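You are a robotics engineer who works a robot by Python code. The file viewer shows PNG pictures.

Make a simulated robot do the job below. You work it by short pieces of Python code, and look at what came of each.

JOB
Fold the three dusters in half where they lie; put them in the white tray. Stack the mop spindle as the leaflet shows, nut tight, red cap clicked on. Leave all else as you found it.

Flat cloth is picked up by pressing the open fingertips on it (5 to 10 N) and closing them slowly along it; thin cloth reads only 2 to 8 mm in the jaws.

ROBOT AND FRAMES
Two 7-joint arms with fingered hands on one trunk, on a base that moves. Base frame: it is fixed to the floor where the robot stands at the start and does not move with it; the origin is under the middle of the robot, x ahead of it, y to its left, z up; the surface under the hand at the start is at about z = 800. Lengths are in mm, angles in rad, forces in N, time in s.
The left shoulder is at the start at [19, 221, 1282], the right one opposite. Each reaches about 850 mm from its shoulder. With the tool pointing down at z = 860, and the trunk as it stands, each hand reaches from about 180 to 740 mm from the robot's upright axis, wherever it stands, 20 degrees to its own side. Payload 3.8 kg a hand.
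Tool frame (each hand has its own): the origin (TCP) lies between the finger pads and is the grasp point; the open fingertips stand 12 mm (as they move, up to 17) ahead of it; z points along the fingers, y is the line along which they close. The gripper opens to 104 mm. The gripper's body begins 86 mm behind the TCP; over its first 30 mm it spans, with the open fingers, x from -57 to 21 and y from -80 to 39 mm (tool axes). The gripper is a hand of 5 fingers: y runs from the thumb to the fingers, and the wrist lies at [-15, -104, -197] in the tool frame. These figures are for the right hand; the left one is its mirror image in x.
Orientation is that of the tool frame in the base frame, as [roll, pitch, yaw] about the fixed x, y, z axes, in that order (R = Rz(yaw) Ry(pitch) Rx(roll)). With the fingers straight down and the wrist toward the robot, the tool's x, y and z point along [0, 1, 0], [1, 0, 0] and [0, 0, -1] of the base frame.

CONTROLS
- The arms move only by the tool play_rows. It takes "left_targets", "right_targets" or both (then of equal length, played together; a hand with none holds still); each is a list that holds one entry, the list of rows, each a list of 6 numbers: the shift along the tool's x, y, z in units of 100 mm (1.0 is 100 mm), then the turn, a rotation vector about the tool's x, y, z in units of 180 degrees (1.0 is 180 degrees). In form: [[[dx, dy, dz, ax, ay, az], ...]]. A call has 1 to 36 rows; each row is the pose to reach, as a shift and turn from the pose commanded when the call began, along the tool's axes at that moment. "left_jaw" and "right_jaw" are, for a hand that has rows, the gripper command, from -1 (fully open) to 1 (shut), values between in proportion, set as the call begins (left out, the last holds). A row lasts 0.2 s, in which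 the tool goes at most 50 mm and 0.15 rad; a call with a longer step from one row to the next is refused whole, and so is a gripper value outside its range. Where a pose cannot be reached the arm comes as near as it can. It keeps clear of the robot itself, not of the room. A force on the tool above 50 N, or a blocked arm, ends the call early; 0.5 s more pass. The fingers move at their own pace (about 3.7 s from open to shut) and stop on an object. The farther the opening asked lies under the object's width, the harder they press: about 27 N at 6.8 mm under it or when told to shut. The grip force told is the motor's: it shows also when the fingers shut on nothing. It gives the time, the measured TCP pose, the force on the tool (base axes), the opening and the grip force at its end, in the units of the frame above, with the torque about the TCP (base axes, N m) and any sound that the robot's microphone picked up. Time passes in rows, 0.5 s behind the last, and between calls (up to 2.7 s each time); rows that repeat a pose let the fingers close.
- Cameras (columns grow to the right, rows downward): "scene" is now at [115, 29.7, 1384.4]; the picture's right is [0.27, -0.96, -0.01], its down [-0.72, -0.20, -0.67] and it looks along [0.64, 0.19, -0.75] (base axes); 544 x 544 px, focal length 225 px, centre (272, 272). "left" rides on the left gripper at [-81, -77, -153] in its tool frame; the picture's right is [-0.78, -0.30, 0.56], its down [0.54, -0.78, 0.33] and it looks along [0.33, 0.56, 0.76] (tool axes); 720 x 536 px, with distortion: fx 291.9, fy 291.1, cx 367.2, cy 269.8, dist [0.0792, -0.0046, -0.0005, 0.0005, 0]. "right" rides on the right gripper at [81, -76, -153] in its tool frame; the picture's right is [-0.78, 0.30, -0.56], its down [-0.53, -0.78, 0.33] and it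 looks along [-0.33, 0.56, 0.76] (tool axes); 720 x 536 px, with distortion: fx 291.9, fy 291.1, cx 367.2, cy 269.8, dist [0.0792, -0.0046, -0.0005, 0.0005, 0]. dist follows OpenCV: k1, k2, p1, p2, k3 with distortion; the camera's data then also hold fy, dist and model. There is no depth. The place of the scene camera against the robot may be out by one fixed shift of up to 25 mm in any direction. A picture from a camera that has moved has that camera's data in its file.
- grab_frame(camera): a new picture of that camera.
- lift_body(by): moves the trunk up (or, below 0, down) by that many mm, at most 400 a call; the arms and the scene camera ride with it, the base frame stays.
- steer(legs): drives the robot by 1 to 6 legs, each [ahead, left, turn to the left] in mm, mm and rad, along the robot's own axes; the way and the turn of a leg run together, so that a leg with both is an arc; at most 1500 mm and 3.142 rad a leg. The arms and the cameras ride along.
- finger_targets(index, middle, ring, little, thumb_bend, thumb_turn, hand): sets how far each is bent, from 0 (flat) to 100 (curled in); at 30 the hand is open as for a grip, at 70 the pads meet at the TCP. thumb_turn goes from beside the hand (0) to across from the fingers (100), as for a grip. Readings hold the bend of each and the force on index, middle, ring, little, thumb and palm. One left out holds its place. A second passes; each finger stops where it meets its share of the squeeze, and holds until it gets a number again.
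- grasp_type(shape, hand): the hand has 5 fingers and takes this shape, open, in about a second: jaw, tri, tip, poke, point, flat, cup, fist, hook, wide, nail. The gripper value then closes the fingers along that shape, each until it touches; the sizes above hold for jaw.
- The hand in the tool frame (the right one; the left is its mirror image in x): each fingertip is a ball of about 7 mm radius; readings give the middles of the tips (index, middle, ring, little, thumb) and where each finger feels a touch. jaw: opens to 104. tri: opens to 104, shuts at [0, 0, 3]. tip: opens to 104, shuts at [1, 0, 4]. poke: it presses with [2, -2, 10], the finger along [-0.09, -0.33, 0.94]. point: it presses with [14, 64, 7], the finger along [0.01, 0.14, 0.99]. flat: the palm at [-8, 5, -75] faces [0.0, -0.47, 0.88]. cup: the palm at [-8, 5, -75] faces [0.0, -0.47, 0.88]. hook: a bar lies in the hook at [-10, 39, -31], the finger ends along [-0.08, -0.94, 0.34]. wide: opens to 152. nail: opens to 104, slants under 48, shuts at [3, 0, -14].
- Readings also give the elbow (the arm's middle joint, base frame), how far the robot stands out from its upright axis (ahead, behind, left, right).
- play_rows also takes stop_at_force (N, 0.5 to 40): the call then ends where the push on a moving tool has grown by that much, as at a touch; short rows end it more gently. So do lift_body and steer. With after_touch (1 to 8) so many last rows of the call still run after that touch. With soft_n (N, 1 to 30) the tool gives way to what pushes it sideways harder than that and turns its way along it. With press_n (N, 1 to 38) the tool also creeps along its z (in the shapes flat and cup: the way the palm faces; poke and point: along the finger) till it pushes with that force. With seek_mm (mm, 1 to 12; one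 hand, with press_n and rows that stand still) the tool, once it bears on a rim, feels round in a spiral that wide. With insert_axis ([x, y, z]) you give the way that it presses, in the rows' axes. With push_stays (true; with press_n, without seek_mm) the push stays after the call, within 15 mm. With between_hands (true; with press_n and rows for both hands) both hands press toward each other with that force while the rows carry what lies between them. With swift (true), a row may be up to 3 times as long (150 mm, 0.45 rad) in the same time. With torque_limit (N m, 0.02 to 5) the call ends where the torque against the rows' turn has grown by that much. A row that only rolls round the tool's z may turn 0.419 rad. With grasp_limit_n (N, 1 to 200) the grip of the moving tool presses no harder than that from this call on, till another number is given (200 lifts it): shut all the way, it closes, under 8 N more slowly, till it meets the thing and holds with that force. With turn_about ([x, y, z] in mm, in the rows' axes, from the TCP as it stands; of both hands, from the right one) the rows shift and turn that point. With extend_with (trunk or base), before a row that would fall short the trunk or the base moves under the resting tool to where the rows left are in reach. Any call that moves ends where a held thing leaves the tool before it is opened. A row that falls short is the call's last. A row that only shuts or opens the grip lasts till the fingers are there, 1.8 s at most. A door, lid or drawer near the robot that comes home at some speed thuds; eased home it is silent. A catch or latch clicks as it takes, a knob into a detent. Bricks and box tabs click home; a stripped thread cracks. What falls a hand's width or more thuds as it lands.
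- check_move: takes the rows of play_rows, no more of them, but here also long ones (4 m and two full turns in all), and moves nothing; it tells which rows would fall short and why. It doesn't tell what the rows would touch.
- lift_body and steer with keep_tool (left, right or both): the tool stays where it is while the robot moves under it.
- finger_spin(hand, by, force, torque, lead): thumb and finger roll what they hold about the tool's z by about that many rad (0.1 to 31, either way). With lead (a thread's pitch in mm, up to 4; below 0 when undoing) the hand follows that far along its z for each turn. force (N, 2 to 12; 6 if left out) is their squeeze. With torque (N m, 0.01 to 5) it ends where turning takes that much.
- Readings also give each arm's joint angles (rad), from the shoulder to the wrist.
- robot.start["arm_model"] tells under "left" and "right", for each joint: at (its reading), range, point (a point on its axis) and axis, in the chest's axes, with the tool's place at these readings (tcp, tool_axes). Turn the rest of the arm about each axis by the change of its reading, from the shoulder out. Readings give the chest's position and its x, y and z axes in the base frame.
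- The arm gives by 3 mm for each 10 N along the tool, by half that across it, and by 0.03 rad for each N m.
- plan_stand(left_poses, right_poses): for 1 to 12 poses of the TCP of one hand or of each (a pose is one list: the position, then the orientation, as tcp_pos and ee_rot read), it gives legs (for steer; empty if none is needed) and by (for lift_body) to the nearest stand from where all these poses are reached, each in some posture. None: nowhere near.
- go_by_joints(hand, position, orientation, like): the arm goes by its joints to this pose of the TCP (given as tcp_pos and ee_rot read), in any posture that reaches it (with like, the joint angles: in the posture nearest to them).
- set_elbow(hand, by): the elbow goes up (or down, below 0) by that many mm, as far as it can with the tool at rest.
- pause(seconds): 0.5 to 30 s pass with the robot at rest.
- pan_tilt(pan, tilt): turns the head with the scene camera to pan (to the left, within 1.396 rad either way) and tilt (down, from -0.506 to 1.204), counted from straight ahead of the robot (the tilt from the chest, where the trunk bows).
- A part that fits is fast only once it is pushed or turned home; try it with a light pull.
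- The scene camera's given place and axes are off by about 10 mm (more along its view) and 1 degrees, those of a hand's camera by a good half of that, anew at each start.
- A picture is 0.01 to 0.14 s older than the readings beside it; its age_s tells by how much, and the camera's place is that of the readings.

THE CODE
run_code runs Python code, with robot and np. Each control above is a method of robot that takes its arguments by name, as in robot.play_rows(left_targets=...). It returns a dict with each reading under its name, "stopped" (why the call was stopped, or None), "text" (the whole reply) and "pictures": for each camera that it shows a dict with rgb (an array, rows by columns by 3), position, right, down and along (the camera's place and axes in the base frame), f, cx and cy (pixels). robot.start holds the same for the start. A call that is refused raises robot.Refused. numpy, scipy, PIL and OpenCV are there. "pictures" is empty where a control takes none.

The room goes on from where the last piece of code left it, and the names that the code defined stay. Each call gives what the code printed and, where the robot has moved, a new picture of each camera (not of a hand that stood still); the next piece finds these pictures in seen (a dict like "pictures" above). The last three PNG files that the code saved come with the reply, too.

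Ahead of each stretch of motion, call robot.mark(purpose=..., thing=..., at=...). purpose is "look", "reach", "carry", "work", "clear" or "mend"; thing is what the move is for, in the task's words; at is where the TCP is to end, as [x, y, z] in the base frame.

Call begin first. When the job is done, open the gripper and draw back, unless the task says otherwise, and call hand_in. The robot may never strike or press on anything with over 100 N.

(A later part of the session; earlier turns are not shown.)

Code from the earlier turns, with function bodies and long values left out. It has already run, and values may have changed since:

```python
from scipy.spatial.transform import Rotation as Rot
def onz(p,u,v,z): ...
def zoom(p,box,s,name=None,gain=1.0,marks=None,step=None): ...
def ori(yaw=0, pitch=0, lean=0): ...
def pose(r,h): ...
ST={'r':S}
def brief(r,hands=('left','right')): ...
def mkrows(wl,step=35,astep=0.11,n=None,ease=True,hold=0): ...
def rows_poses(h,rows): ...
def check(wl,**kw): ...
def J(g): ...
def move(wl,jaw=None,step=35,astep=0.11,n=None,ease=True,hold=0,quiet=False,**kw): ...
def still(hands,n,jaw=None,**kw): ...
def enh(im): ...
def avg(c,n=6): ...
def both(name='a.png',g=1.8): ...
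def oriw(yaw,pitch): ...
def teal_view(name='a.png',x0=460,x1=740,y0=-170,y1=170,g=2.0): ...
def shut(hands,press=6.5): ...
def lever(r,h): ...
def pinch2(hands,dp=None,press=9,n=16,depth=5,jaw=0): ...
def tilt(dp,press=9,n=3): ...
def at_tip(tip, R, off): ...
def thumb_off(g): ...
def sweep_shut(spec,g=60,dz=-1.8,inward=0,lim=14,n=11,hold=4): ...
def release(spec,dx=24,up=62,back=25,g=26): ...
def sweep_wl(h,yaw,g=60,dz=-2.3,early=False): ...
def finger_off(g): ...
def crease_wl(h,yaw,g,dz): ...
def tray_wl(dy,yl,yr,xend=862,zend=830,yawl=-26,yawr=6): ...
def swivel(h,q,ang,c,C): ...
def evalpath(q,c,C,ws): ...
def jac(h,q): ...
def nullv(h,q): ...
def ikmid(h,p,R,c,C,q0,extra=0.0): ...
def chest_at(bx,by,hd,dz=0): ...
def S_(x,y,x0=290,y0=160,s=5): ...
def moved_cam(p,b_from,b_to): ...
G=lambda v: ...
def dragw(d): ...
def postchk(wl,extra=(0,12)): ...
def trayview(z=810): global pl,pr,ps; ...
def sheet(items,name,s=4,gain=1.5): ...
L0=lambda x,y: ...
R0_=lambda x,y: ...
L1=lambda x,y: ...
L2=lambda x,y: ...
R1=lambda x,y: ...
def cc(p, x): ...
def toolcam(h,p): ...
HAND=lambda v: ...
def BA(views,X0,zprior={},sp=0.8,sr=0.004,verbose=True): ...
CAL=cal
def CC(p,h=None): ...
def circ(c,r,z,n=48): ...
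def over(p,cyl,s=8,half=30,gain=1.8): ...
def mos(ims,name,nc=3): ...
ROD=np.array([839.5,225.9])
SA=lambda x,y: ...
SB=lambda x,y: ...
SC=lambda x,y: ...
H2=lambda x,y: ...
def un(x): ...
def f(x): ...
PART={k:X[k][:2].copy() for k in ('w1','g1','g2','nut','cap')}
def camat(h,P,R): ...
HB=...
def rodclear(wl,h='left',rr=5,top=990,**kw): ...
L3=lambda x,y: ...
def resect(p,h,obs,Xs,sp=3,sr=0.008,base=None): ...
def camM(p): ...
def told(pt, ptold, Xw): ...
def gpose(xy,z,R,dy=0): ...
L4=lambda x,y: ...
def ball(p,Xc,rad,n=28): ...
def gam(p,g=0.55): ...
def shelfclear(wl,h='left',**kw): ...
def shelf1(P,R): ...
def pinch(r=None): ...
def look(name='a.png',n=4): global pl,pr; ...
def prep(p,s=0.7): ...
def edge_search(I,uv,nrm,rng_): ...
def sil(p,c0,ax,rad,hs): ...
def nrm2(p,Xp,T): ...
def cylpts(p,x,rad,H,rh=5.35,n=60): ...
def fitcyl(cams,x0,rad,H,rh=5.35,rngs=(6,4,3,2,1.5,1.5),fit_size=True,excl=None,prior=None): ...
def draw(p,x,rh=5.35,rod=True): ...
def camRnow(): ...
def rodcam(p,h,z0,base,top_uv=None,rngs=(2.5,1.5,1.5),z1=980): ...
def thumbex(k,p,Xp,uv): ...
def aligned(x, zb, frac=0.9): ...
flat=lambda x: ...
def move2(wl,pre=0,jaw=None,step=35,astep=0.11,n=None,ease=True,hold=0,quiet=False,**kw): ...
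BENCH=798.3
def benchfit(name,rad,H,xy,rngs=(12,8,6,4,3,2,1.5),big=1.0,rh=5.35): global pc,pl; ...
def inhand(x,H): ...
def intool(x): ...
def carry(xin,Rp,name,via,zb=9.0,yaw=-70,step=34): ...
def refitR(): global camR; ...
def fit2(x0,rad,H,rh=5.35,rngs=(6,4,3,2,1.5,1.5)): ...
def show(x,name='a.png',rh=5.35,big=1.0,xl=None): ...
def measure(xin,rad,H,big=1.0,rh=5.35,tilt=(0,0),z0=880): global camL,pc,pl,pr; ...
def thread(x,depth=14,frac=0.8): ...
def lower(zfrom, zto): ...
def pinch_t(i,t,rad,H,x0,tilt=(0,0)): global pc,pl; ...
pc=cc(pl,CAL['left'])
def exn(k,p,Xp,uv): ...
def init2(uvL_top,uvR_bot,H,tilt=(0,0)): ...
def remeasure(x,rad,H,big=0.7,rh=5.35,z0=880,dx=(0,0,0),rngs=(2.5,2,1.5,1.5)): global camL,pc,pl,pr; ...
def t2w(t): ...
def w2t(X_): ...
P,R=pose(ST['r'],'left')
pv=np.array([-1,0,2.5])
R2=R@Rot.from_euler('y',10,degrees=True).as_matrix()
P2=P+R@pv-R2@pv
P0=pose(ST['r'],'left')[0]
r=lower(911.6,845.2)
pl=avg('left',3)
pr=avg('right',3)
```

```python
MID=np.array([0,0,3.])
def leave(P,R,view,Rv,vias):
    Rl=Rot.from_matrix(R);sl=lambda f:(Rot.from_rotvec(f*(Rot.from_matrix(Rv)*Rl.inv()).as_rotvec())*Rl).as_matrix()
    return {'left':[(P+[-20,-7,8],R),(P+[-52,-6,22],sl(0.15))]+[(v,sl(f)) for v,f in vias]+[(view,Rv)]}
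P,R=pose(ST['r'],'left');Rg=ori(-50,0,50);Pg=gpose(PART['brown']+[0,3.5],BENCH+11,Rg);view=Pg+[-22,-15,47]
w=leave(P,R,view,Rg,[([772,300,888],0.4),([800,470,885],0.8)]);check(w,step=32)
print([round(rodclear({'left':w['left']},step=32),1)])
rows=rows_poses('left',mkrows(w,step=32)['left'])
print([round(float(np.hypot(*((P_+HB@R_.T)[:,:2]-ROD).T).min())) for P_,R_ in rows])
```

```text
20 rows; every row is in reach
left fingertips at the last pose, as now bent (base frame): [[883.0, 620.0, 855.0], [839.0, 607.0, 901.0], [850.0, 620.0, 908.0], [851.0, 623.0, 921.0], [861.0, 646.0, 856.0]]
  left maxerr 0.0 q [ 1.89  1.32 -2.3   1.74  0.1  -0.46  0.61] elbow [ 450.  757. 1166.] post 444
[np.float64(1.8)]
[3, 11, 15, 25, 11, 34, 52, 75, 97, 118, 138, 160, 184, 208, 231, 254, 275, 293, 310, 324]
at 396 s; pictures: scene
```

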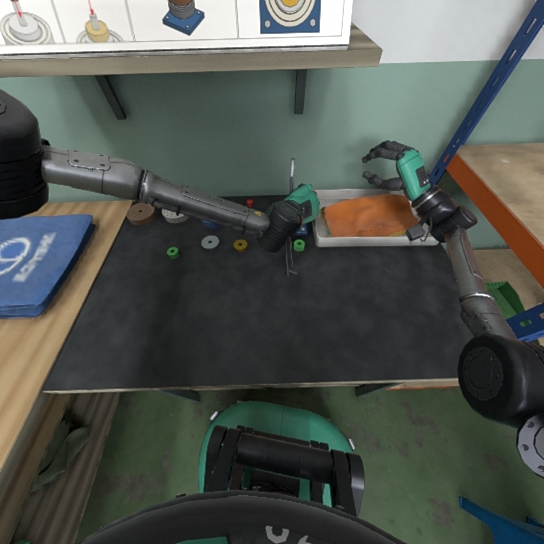

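```python
def leave(P,R,view,Rv,vias):
    Rl=Rot.from_matrix(R);sl=lambda f:(Rot.from_rotvec(f*(Rot.from_matrix(Rv)*Rl.inv()).as_rotvec())*Rl).as_matrix()
    return {'left':[(P+[-20,-7,8],R),(P+[-60,-6,22],sl(0.12))]+[(v,sl(f)) for v,f in vias]+[(view,Rv)]}
w=leave(P,R,view,Rg,[([766,300,888],0.4),([800,470,885],0.8)])
robot.mark(purpose="reach",thing="brown disc",at=[float(v) for v in Pg])
r=move2(w,pre=3,jaw=98,step=32);print(r['left_fingertips'],r['left_bend'],r['left_shape'])
xg=benchfit('a.png',38.4,18.2,PART['brown']+[0,3.5])
```

```text
t 402.8 stopped: None | base [212.4, 294.5, -0.203] chest [217.0, 296.4, 1170.8]
  left [871.0, 630.9, 857.3] [3.141, -0.873, 0.698] F [-0.7, 0.2, -1.2] T [0.02, -0.2, -0.05] gap 94.8 grip 0.0 ff [0.0, 0.0, 0.1, 0.1, 0.0, 0.0] el [444.0, 760.9, 1155.0]
  * left joints allow a turn about the tool's z of : [3.491, -4.189]
  * stops so far : 1
[[0.2, 56.5, 2.7], [9.1, -4.3, -47.0], [24.8, -7.0, -54.8], [37.3, -8.7, -61.0], [-0.5, -56.4, 1.9]] [32.0, 93.0, 95.0, 96.0, 34.0, 98.0] tip
fit [893.57 646.24 797.47   0.01  -0.01  38.4   18.2 ]
at 403 s; pictures: scene, left, a.png
```

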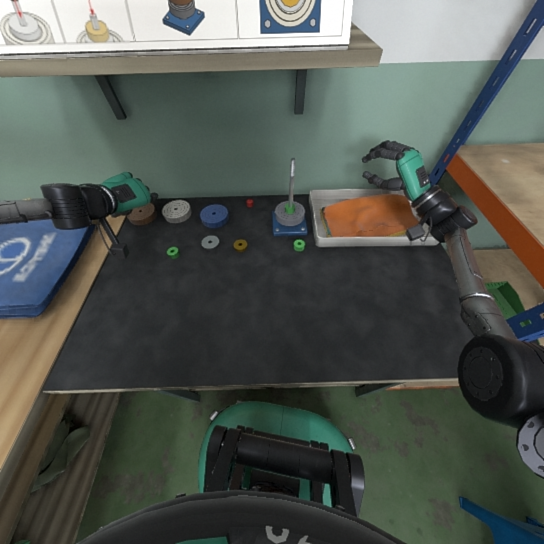

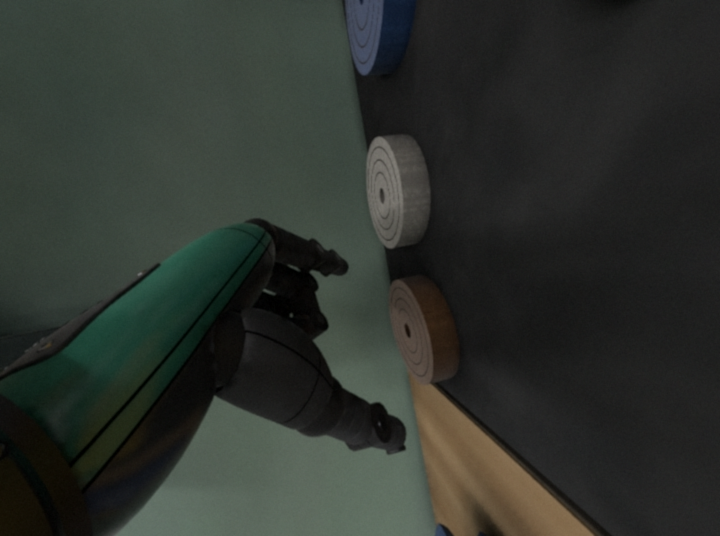

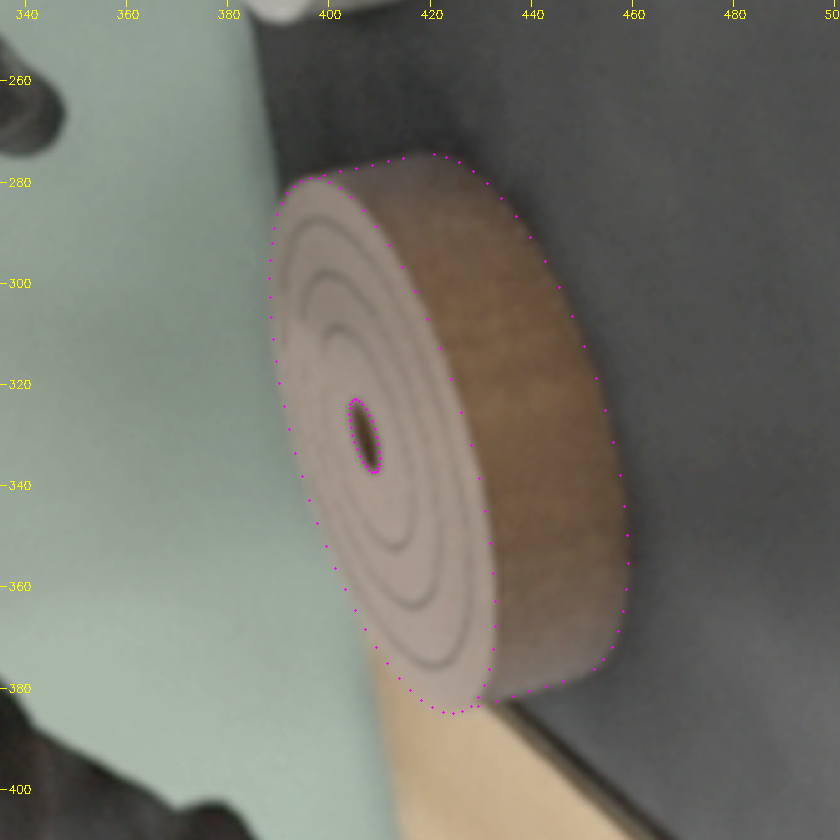

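```python
ps=avg('scene',4);psc=cc(ps,CAL['scene'])
mos([zoom(gam(pl,0.6),(390,340,630,536),4,None,1.2),zoom(ps,(30,180,190,400),4,None,1.2)],'a.png',2)
for uv in ((436,384),(520,460),(608,535)): print(onz(pc,*uv,797.5))
for uv in ((130,205),(100,272),(43,390)): print(onz(psc,*uv,798.3))
```

```text
[901.84 696.31 797.5 ]
[817.57 698.16 797.5 ]
[778.01 696.77 797.5 ]
[944.7  696.31 798.3 ]
[700.33 692.52 798.3 ]
[447.01 696.07 798.3 ]
at 403 s; pictures: a.png
```

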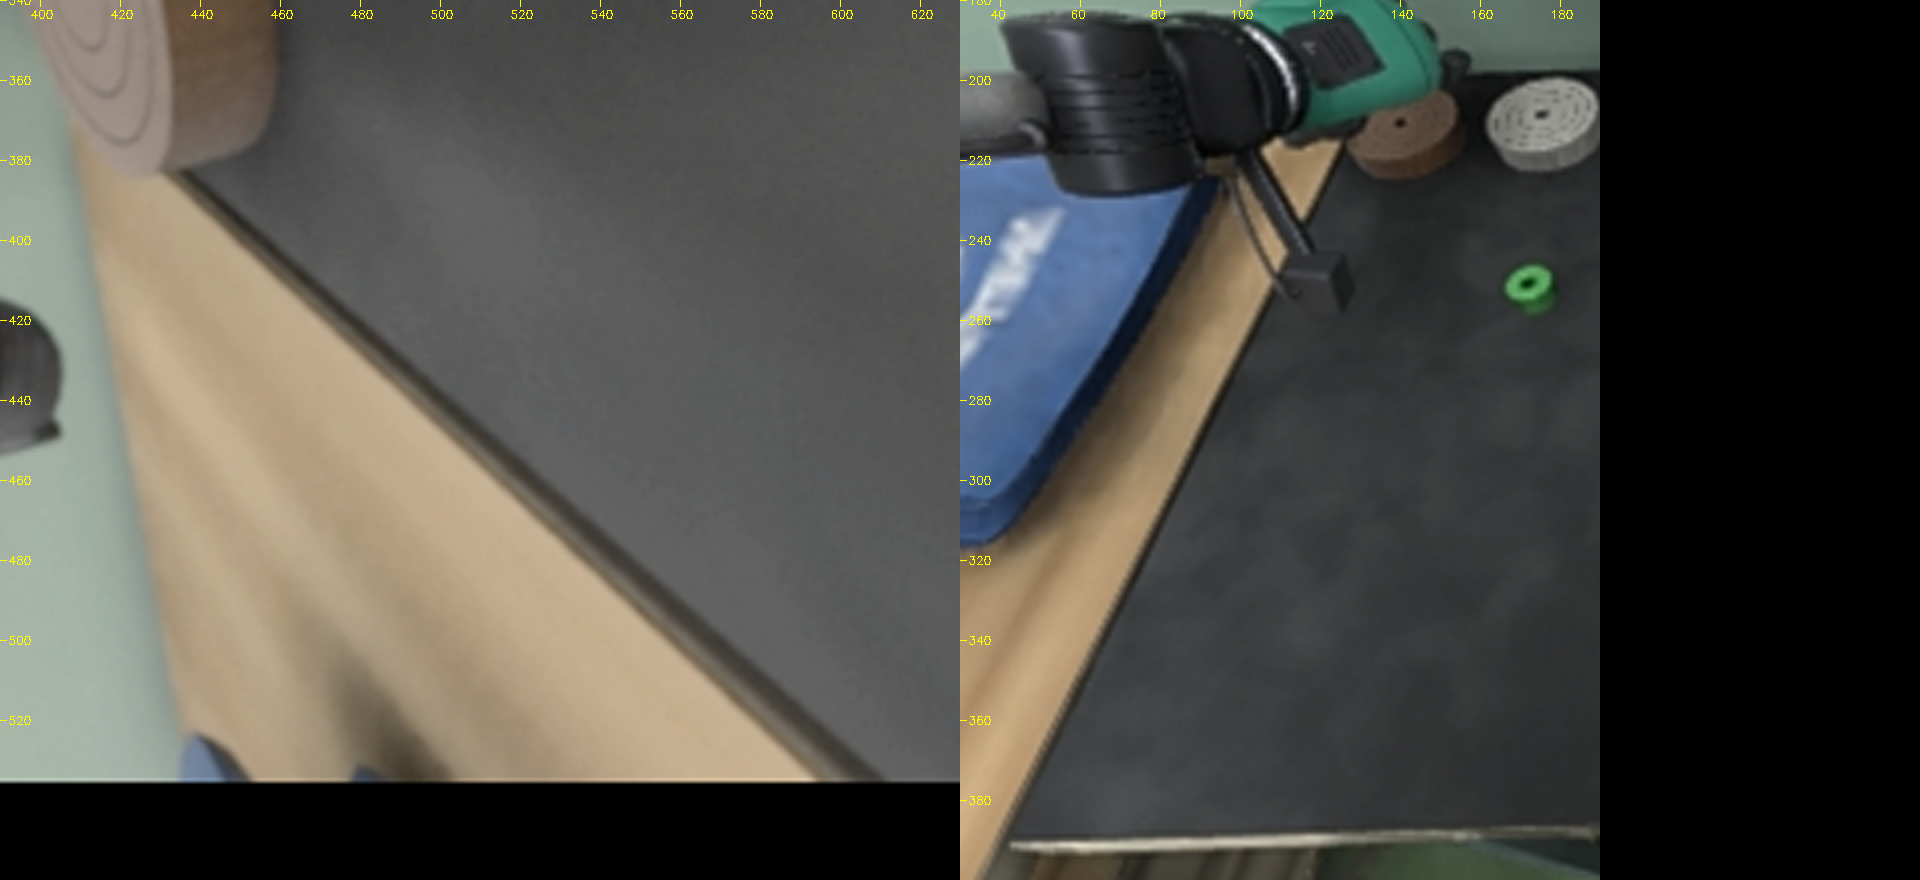

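```python
def fdir(yaw): return np.array([-np.sin(np.radians(yaw)),np.cos(np.radians(yaw))])
def godown(xg,Rg,yaw,hz,df=1.0,jaw=None):
    Pg=gpose(xg[:2]+df*fdir(yaw),xg[2]+1.4+hz,Rg)
    r=move({'left':[(Pg+[-4,-3,22],Rg),(Pg+[0,0,7],Rg)]},n=4,jaw=jaw,quiet=True)
    P,R=pose(r,'left');r=move({'left':[(Pg,Rg)]},n=2,ease=False,stop_at_force=2.5);print('Pg',Pg.round(1));return r
def shut(g,lim,rad,H,x0,n=4):
    global pl,pc
    r=brief(robot.play_rows(left_targets=[[[0]*6]*n],left_jaw=J(g),grasp_limit_n=lim),('left',));print(r['left_fingertips'],r['left_bend'])
    pl=avg('left',5);pc=cc(pl,CAL['left'])
    x=fitcyl([pc],np.r_[x0[:3],0,0],rad,H,rngs=(4,3,2,1.5),fit_size=False,prior=lambda x:x[3:5]/0.05,excl=thumbex);print(x.round(2));inhand(x,H)
    hw=int(rad*1.7+30);zoom(gam(pl,0.6),(370-hw,330-hw,370+hw,330+hw),380/hw,'a.png',1.3,marks=draw(pc,x,rod=False));return x
r=godown(xg,Rg,-50,10.5)
x=shut(66,12,38.4,18.2,xg)
```

```text
t 404.9 stopped: None | base [212.4, 294.5, -0.203] chest [217.0, 296.3, 1170.8]
  left [892.6, 645.2, 811.7] [-3.142, -0.876, 0.696] F [-0.7, 0.6, -0.8] T [-0.03, -0.15, -0.09] gap 94.8 grip 0.0 ff [0.0, 0.0, 0.0, 0.1, 0.0, 0.0] el [468.1, 743.9, 1136.0]
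  * left joints allow a turn about the tool's z of : [0.349, -3.665]
  * stops so far : 1
Pg [892.6 645.4 811.3]
t 406.8 stopped: None | base [212.4, 294.5, -0.203] chest [217.0, 296.3, 1170.8]
  left [892.7, 645.4, 811.7] [-3.141, -0.875, 0.696] F [-0.8, 0.5, -0.9] T [-0.02, -0.17, -0.08] gap 69.0 grip 12.0 ff [11.2, 0.1, 0.0, 0.0, 11.1, 0.0] el [468.1, 743.9, 1136.0]
  * left_mean force : [-0.75, 0.52, -0.8]
  * left_touch : [[-1.8, 38.3, 1.9], None, None, None, [-1.1, -37.3, 2.4]]
  * right_mean force : [-1.56, 0.42, 1.51]
  * left joints allow a turn about the tool's z of : [0.349, -3.665]
  * stops so far : 1
[[0.2, 40.8, 4.0], [9.4, -3.0, -58.0], [25.1, -6.1, -64.0], [37.0, -6.6, -70.5], [-0.3, -42.1, 2.7]] [43.0, 100.0, 100.0, 100.0, 43.0, 100.0]
[893.77 644.75 798.27   0.01  -0.    38.4   18.2 ]
part centre (f,y,up) from TCP [ 0.4  1.2 -4.3] tilt f,y [0.01 0.01]
  touch 0 [ 0.3 38.3 -2.6] tip [ 3.2 40.8 -2.4]
  touch 4 [  1.1 -37.3  -2.4] tip [  1.9 -42.1  -1.9]
at 407 s; pictures: scene, left, a.png
```

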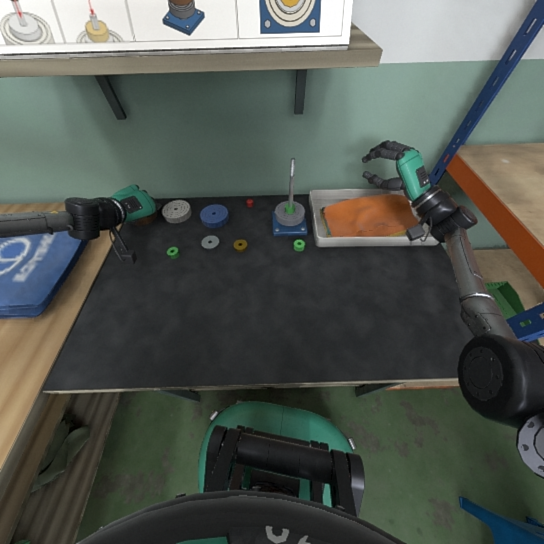

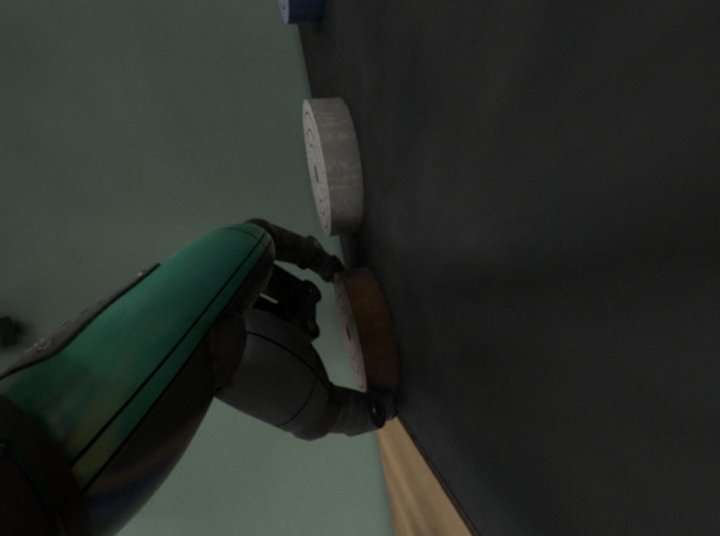

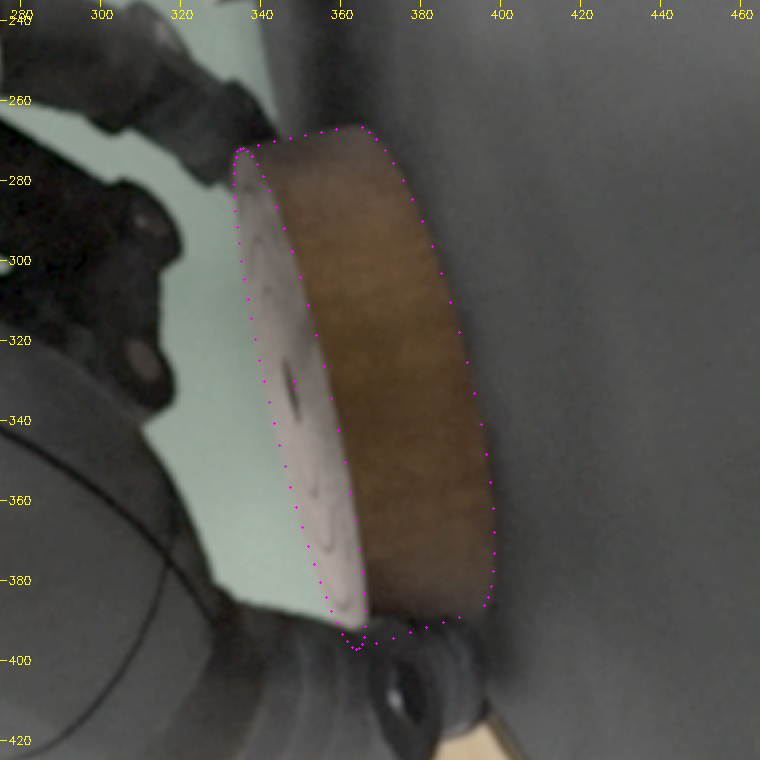

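```python
xin=intool(x);w=carry(xin,-50,'brown disc',[([850,560,885],0.25),([795,410,950],0.6)]);check(w,step=32)
r=move(w,step=32)
x=measure(xin,38.4,18.2,1.2,5.35,(0,0),z0=885)
```

```text
shelf 11
20 rows; every row is in reach
left fingertips at the last pose, as now bent (base frame): [[859.0, 196.0, 1005.0], [804.0, 222.0, 1053.0], [809.0, 228.0, 1068.0], [812.0, 229.0, 1081.0], [829.0, 273.0, 1006.0]]
  left maxerr 0.0 q [ 1.92  0.59 -1.89  1.8   0.65 -0.91  0.34] elbow [ 577.  590. 1215.] post 483
t 411.3 stopped: None | base [212.4, 294.4, -0.203] chest [217.2, 296.1, 1170.9]
  left [842.1, 233.2, 1008.0] [3.139, -0.867, 0.351] F [-1.0, 0.7, -1.8] T [-0.1, -0.25, -0.06] gap 69.5 grip 11.8 ff [10.8, 0.1, 0.0, 0.1, 10.6, 0.1] el [574.9, 587.1, 1227.0]
  * left_touch : [[-0.6, 38.0, 0.3], None, None, None, [-1.6, -37.4, 2.0]]
  * left joints allow a turn about the tool's z of : [2.967, -1.92]
  * stops so far : 1
dv -1.0 guess [842.1 227.2 996.4] fit [838.29 228.16 996.6    0.01   0.    38.39  18.07] left dz 0.4 offset [-1.21  2.26]
at 411 s; pictures: scene, left, a.png
```

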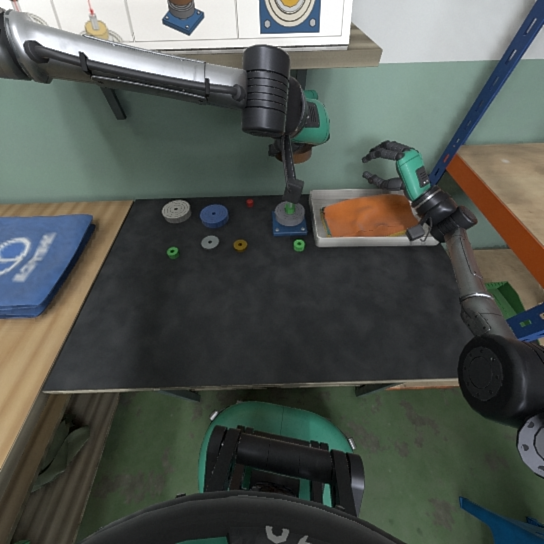

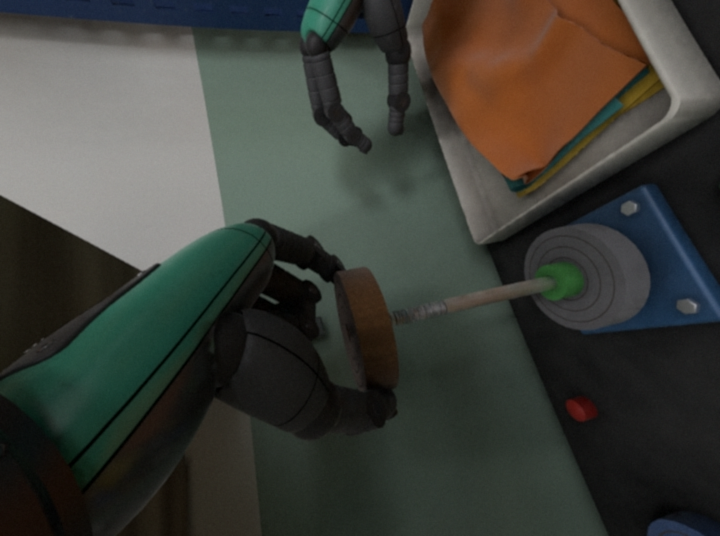

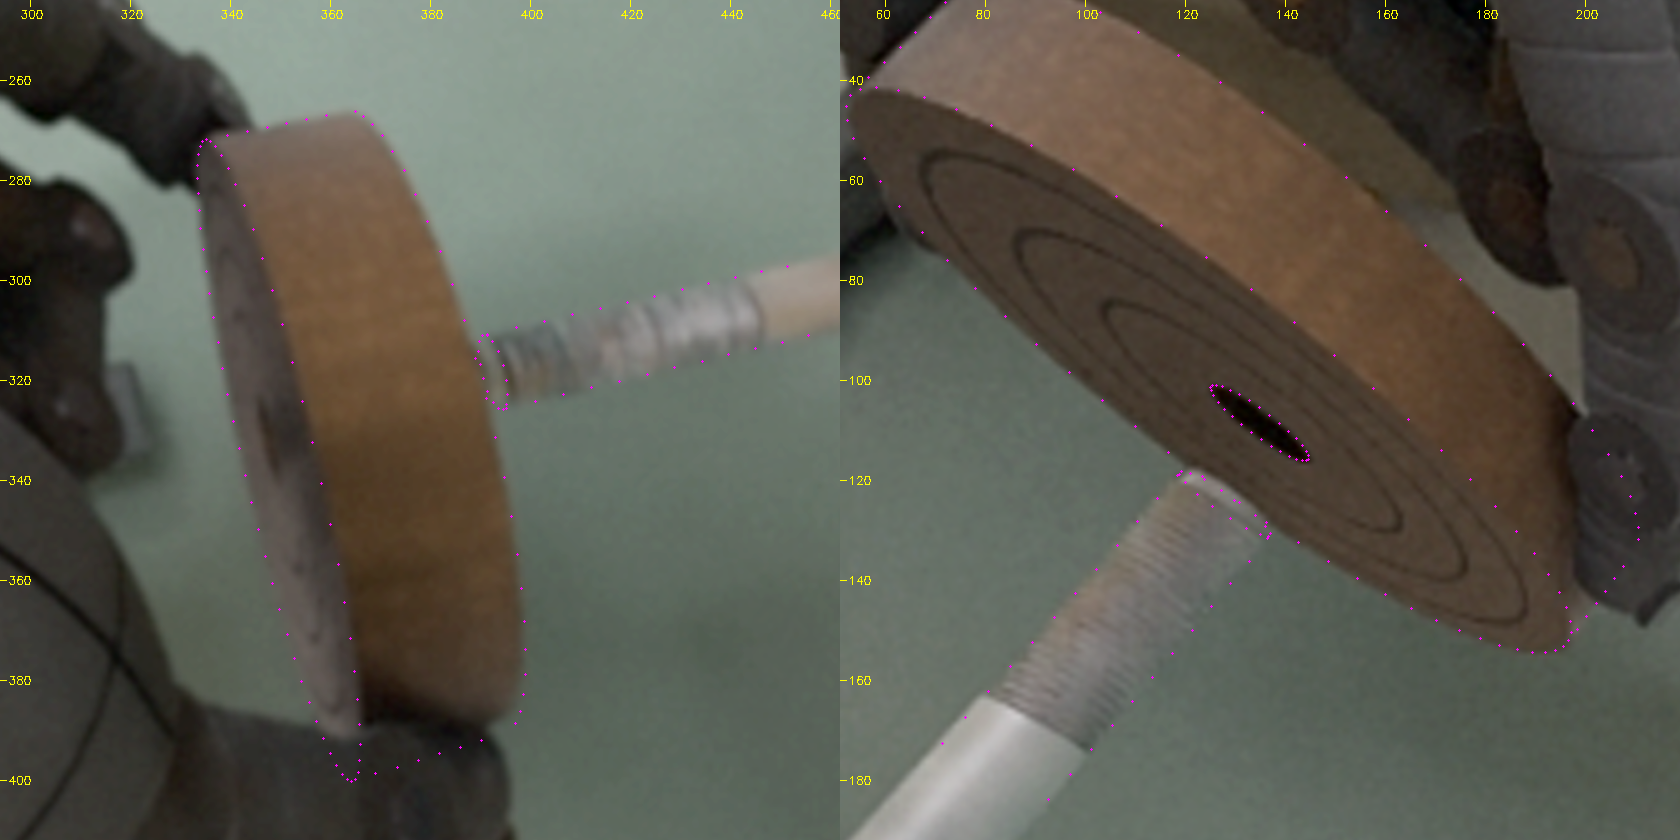

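```python
r=thread(x,18);look()
```

```text
aim [ 843.2  230.9 1000.9] got [ 842.9  231.2 1000.8] F0 [-0.6, 0.4, -1.5]
t 413.5 stopped: None | base [212.4, 294.5, -0.203] chest [217.1, 296.2, 1170.9]
  left [843.4, 230.8, 977.4] [3.131, -0.878, 0.355] F [-0.6, 0.1, -1.4] T [-0.02, -0.17, -0.01] gap 69.5 grip 11.9 ff [10.9, 0.1, 0.0, 0.0, 10.7, 0.0] el [580.1, 583.1, 1208.9]
  * left_touch : [[-1.0, 37.9, 1.5], None, None, None, [-1.1, -36.3, 2.0]]
  * left joints allow a turn about the tool's z of : [3.142, -2.967]
  * stops so far : 1
at 413 s; pictures: scene, left, a.png
```

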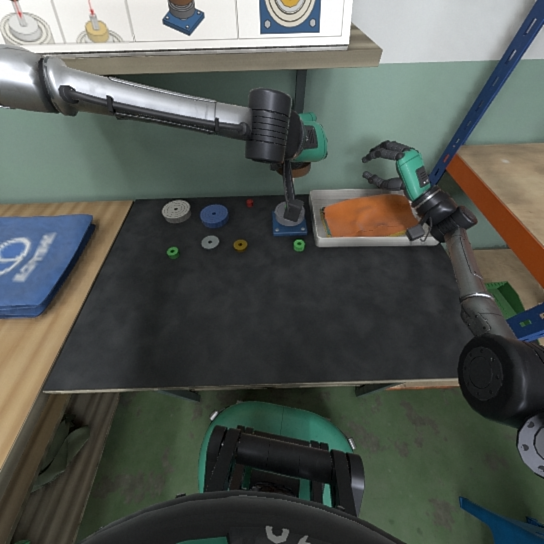

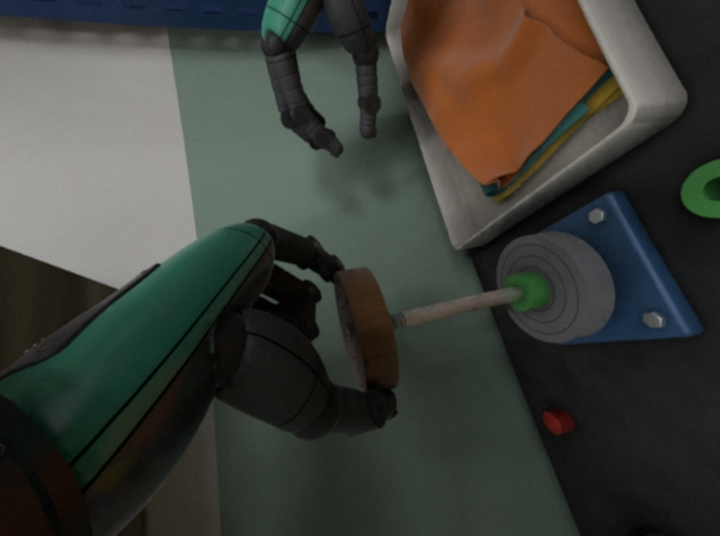

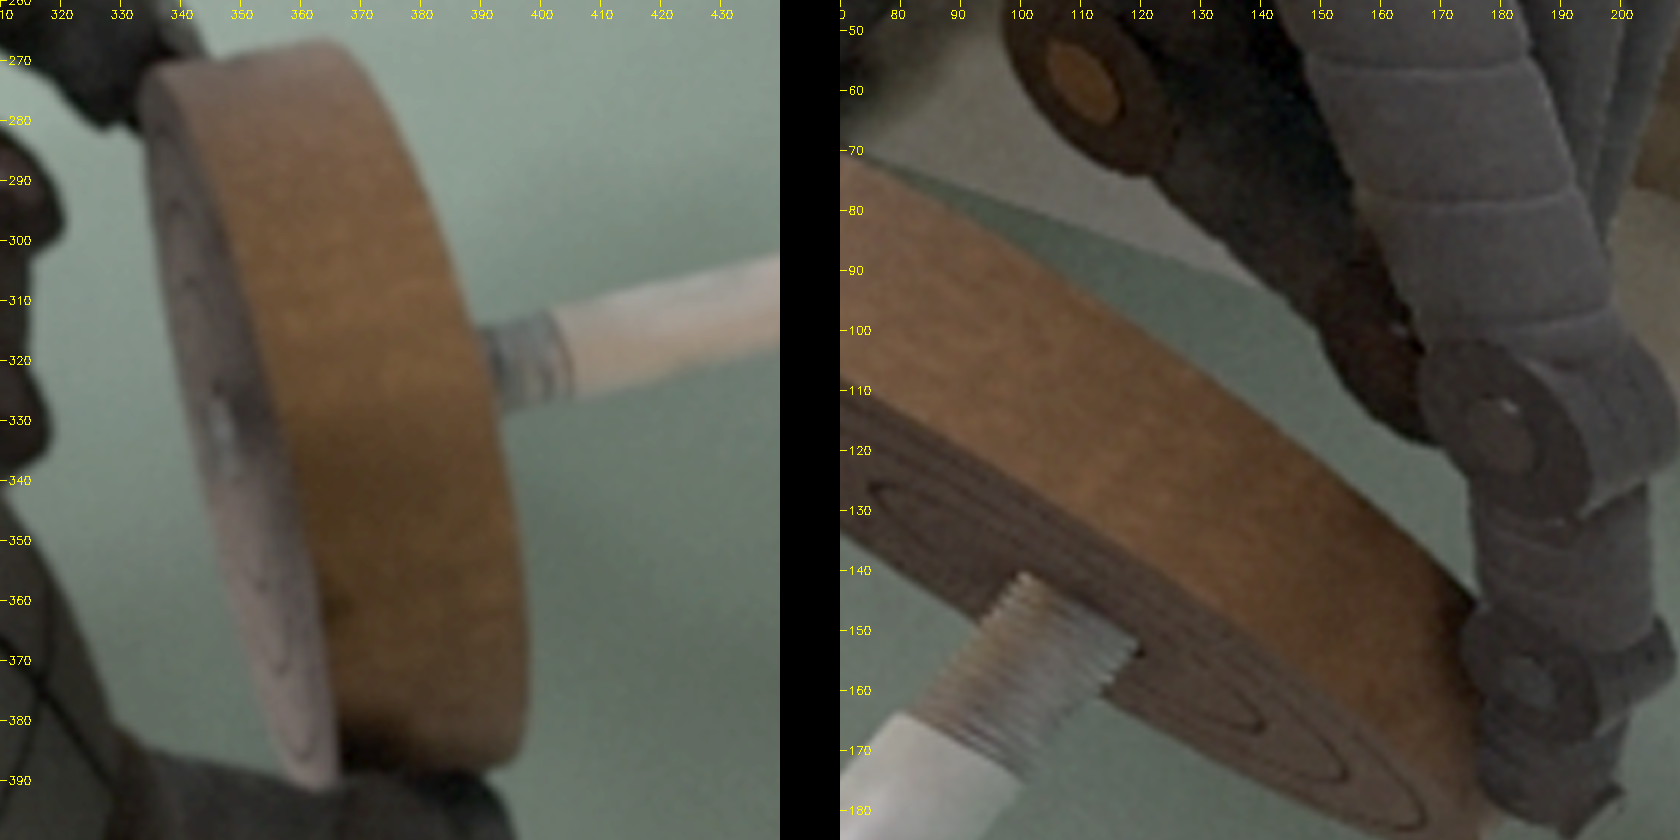

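```python
def lower2(zfrom,zto,dl=6,pv=np.array([-1,0,2.]),thing=''):
    P,R=pose(ST['r'],'left');R2=R@Rot.from_euler('y',dl,degrees=True).as_matrix();P2=P+R@pv-R2@pv;d=zfrom-zto-9
    robot.mark(purpose="carry",thing=thing,at=[float(v) for v in P2-[0,0,d+9]])
    w=[(P2+[0,0,-22],R2),(P2+[0,0,-d],R2)] if d>30 else [(P2+[0,0,-d],R2)]
    r=move({'left':w},n=max(2,int(d/15)+1),quiet=True);print('F',r['left_wrist_force'],r['left_finger forces'],r['stopped'])
    if r['stopped']: return r
    P3,R3=pose(r,'left');r=move({'left':[(P3+[0,0,-13],R3)]},n=3,ease=False,stop_at_force=2.5);print('bottom',zfrom+pose(r,'left')[0][2]-P2[2]);return r
r=lower2(966.2,859.1,6,thing='brown disc')
P,R=pose(r,'left');Rg=ori(-112,0,50);Pg=gpose(PART['g1']+[0.5,3],BENCH+9,Rg);view=Pg+[-16,6,36]
w=leave(P,R,view,Rg,[]);check(w,step=25)
pl=avg('left',3);zoom(gam(pl,0.6),(300,230,480,410),5,'a.png',1.3)
```

```text
F [1.4, 0.7, -0.9] [11.5, 0.1, 0.0, 0.0, 10.8, 0.0] None
t 416.6 stopped: stopped in row 3 (left hand): the force on the tool changed by as much as was asked; the commanded pose now lies on the row's line, as far along as the tool got | base [212.4, 294.5, -0.203] chest [217.4, 296.2, 1169.9]
  left [843.1, 231.2, 873.8] [3.138, -0.977, 0.356] F [0.3, 0.4, -0.7] T [-0.07, -0.19, -0.07] gap 68.8 grip 11.8 ff [11.1, 0.0, 0.0, 0.1, 10.4, 0.1] el [588.0, 559.9, 1146.9]
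  * left_touch : [[-0.9, 37.8, 1.1], None, None, None, [-2.3, -36.8, 1.2]]
  * left joints allow a turn about the tool's z of : [2.443, -2.618]
  * stops so far : 1
  * stopped in row 3 (left hand) : the force on the tool changed by as much as was asked; the commanded pose now lies on the row's line, as far along as the tool got
bottom 862.7053163403357
11 rows; every row is in reach
left fingertips at the last pose, as now bent (base frame): [[723.0, 177.0, 841.0], [700.0, 234.0, 889.0], [706.0, 234.0, 905.0], [709.0, 233.0, 918.0], [753.0, 255.0, 841.0]]
  left maxerr 0.0 q [ 1.71  0.75 -2.14  1.89 -0.07 -0.19  0.47] elbow [ 563.  637. 1153.] post 460
at 417 s; pictures: scene, left, a.png
```

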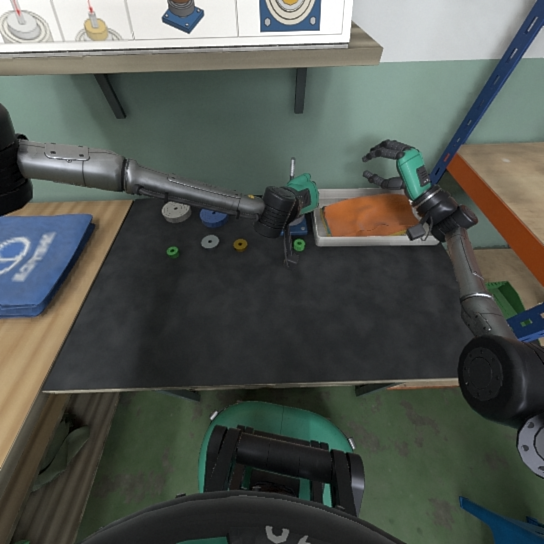

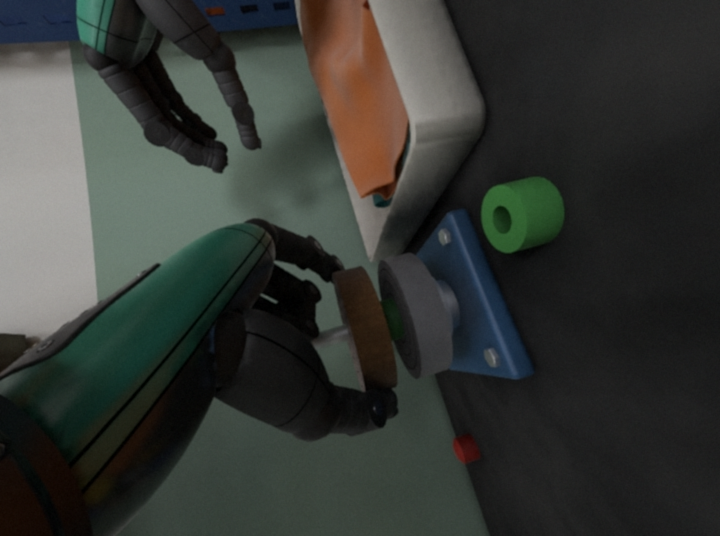

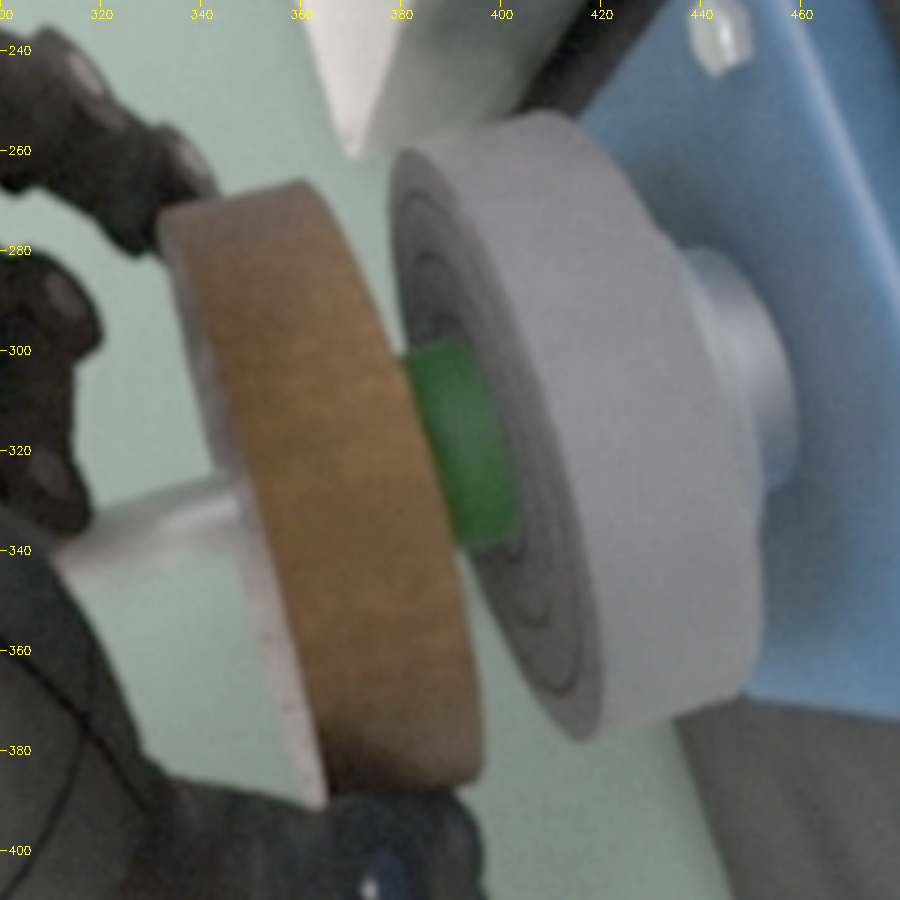

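```python
xg=benchfit('b.png',13.0,13.9,PART['g1']+[0.5,3]);
P,R=pose(ST['r'],'left');Rg=ori(-112,0,50);Pg=gpose(xg[:2],xg[2]+1.4+8.5,Rg);view=Pg+[-8,3,30]
robot.mark(purpose="clear",thing="brown disc",at=[float(v) for v in P+[-50,-14,4]])
r=move2({'left':[(P+[-20,-7,3],R),(P+[-50,-14,4],R)]},pre=3,jaw=86,n=3,ease=False,quiet=True)
robot.mark(purpose="reach",thing="green spacer",at=[float(v) for v in Pg])
Rm=Rot.from_euler('z',-22,degrees=True).as_matrix()@R
r=move({'left':[(P+[-80,-16,-4],Rm),(view,Rg)]},jaw=42,n=9)
xg=benchfit('a.png',13.0,13.9,xg[:2],rngs=(8,6,4,3,2,1.5));inhand(xg,13.9);print(r['left_fingertips'])
```

```text
fit [754.99 212.51 799.93  -0.01  -0.01  13.    13.9 ]
t 421.3 stopped: None | base [212.4, 294.5, -0.203] chest [217.5, 296.2, 1169.7]
  left [743.8, 216.1, 841.6] [-3.142, -0.878, -0.389] F [0.1, 0.5, -1.5] T [-0.19, -0.07, -0.07] gap 41.5 grip 0.0 ff [0.0, 0.0, 0.0, 0.0, 0.0, 0.0] el [564.0, 632.0, 1152.9]
  * left joints allow a turn about the tool's z of : [0.524, -3.316]
  * stops so far : 1
fit [754.28 214.59 798.07  -0.01  -0.01  13.    13.9 ]
part centre (f,y,up) from TCP [ 10.3  -2.6 -36.6] tilt f,y [-0.    0.01]
[[-0.5, 28.0, 3.4], [9.1, -3.1, -46.6], [24.6, -6.6, -55.9], [36.8, -9.1, -62.2], [-0.7, -28.5, 2.2]]
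at 421 s; pictures: scene, left, b.png, a.png
```

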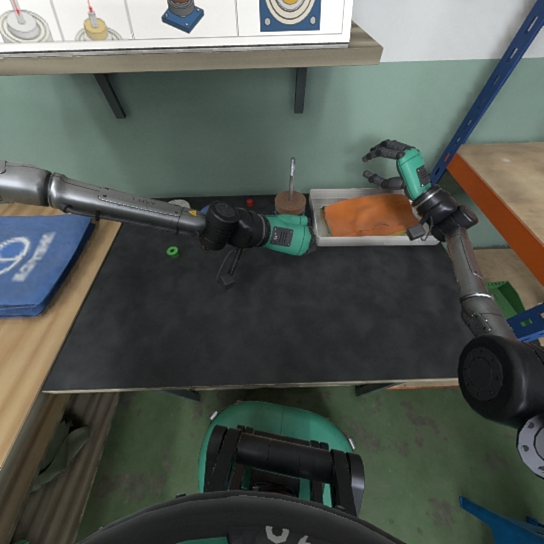

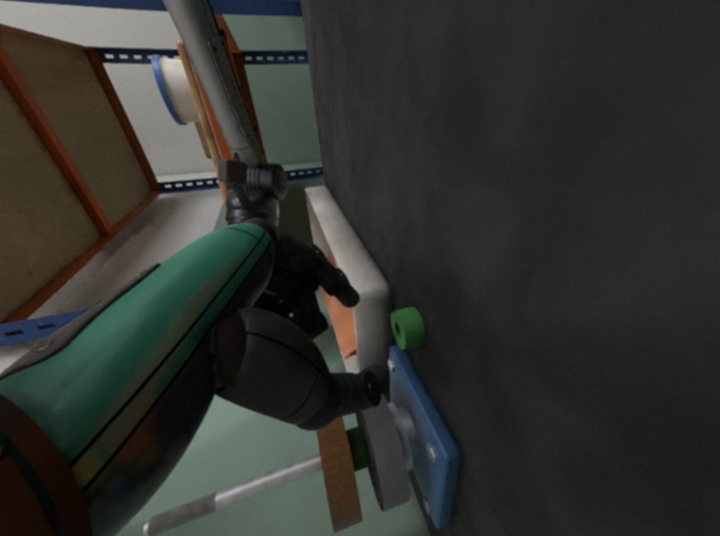

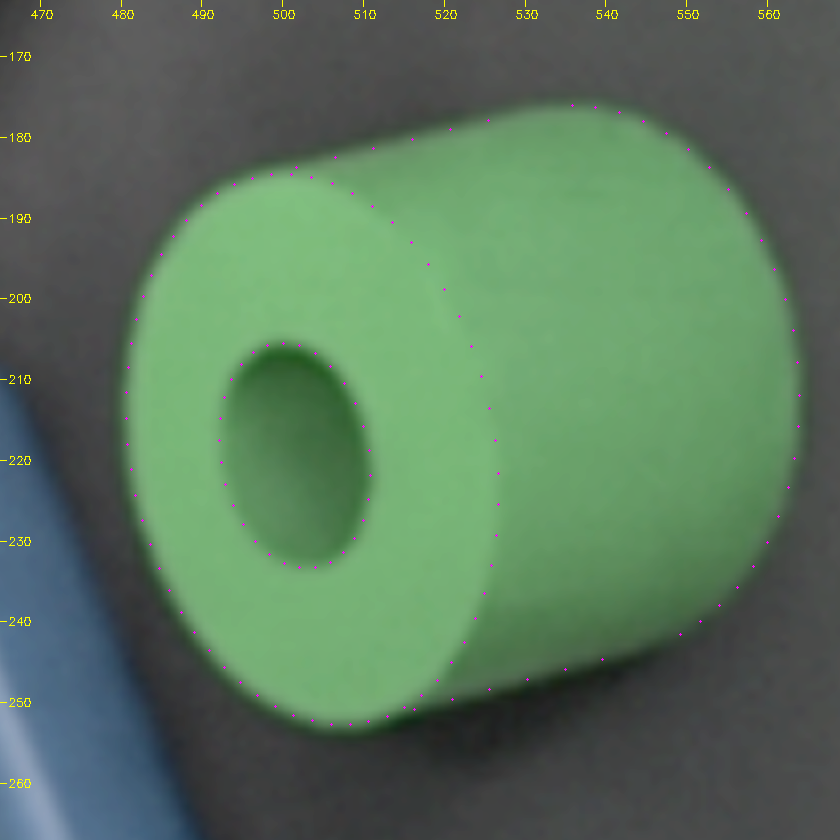

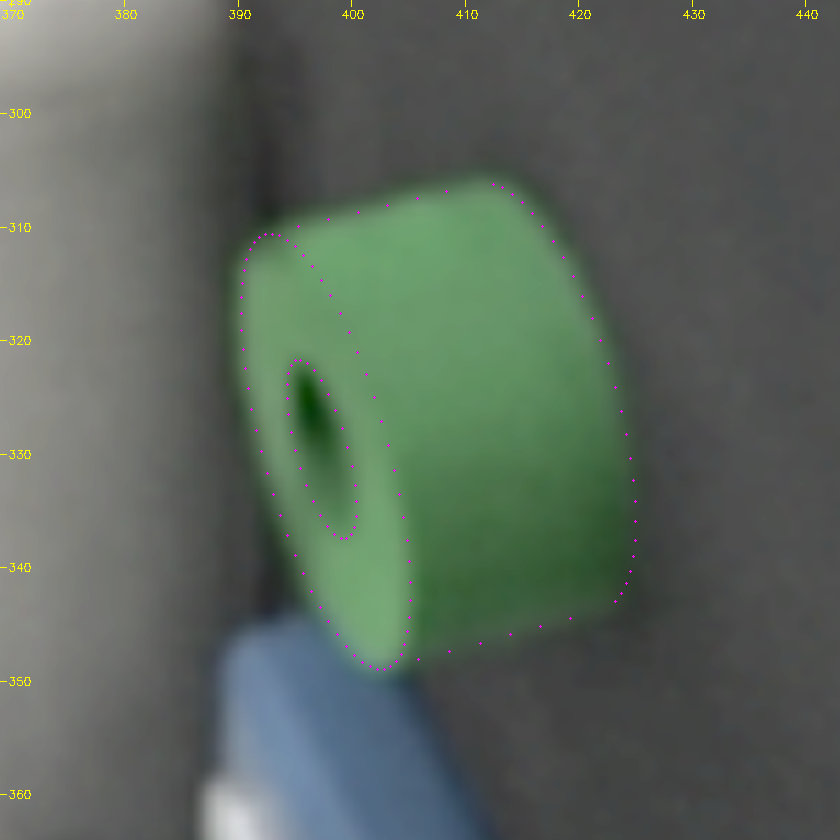

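```python
Pg=gpose(xg[:2]+1.0*fdir(-112)+0.4*np.array([np.cos(np.radians(-112)),np.sin(np.radians(-112))]),xg[2]+1.4+8.2,Rg)
r=move({'left':[(Pg+[-1,0.4,14],Rg),(Pg+[0,0,7],Rg)]},n=3,ease=False,quiet=True);print(r['left_wrist_force'],r['left_finger forces'])
r=move({'left':[(Pg,Rg)]},n=2,ease=False,stop_at_force=2.5)
x=shut(18,10,13.0,13.9,xg)
```

```text
[0.0, 0.7, -1.6] [0.1, 0.1, 0.0, 0.0, 0.0, 0.0]
t 423.1 stopped: None | base [212.4, 294.5, -0.203] chest [217.5, 296.2, 1169.7]
  left [752.7, 214.9, 809.4] [3.139, -0.868, -0.379] F [0.0, 0.8, -1.1] T [-0.17, -0.08, -0.05] gap 41.5 grip 0.0 ff [0.0, 0.1, 0.0, 0.0, 0.2, 0.0] el [565.1, 625.9, 1123.9]
  * left joints allow a turn about the tool's z of : [0.524, -2.443]
  * stops so far : 1
t 425.2 stopped: None | base [212.4, 294.5, -0.203] chest [217.4, 296.2, 1169.7]
  left [752.9, 214.9, 809.6] [3.139, -0.868, -0.379] F [-0.2, 0.8, -1.2] T [-0.18, -0.07, -0.05] gap 23.1 grip 9.7 ff [7.9, 0.1, 0.1, 0.0, 8.1, 0.0] el [565.1, 625.9, 1123.9]
  * left_mean force : [-0.04, 0.76, -1.24]
  * left_touch : [[0.3, 12.7, 4.6], None, None, None, [-0.1, -12.1, 3.3]]
  * right_mean force : [-1.57, 0.27, 1.71]
  * left joints allow a turn about the tool's z of : [0.524, -2.443]
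  * stops so far : 1
[[0.3, 16.9, 2.8], [7.5, -2.9, -57.7], [24.9, -6.2, -65.7], [35.6, -7.4, -70.2], [0.8, -18.7, 3.4]] [62.0, 100.0, 100.0, 100.0, 62.0, 100.0]
[755.45 216.6  797.68  -0.01  -0.01  13.    13.9 ]
part centre (f,y,up) from TCP [ 1.7 -2.5 -5. ] tilt f,y [-0.01  0.01]
  touch 0 [ 3.7 12.7 -2.7] tip [ 2.3 16.9 -1.6]
  touch 4 [  2.5 -12.1  -2.2] tip [  3.1 -18.7  -1.6]
at 425 s; pictures: scene, left, a.png
```

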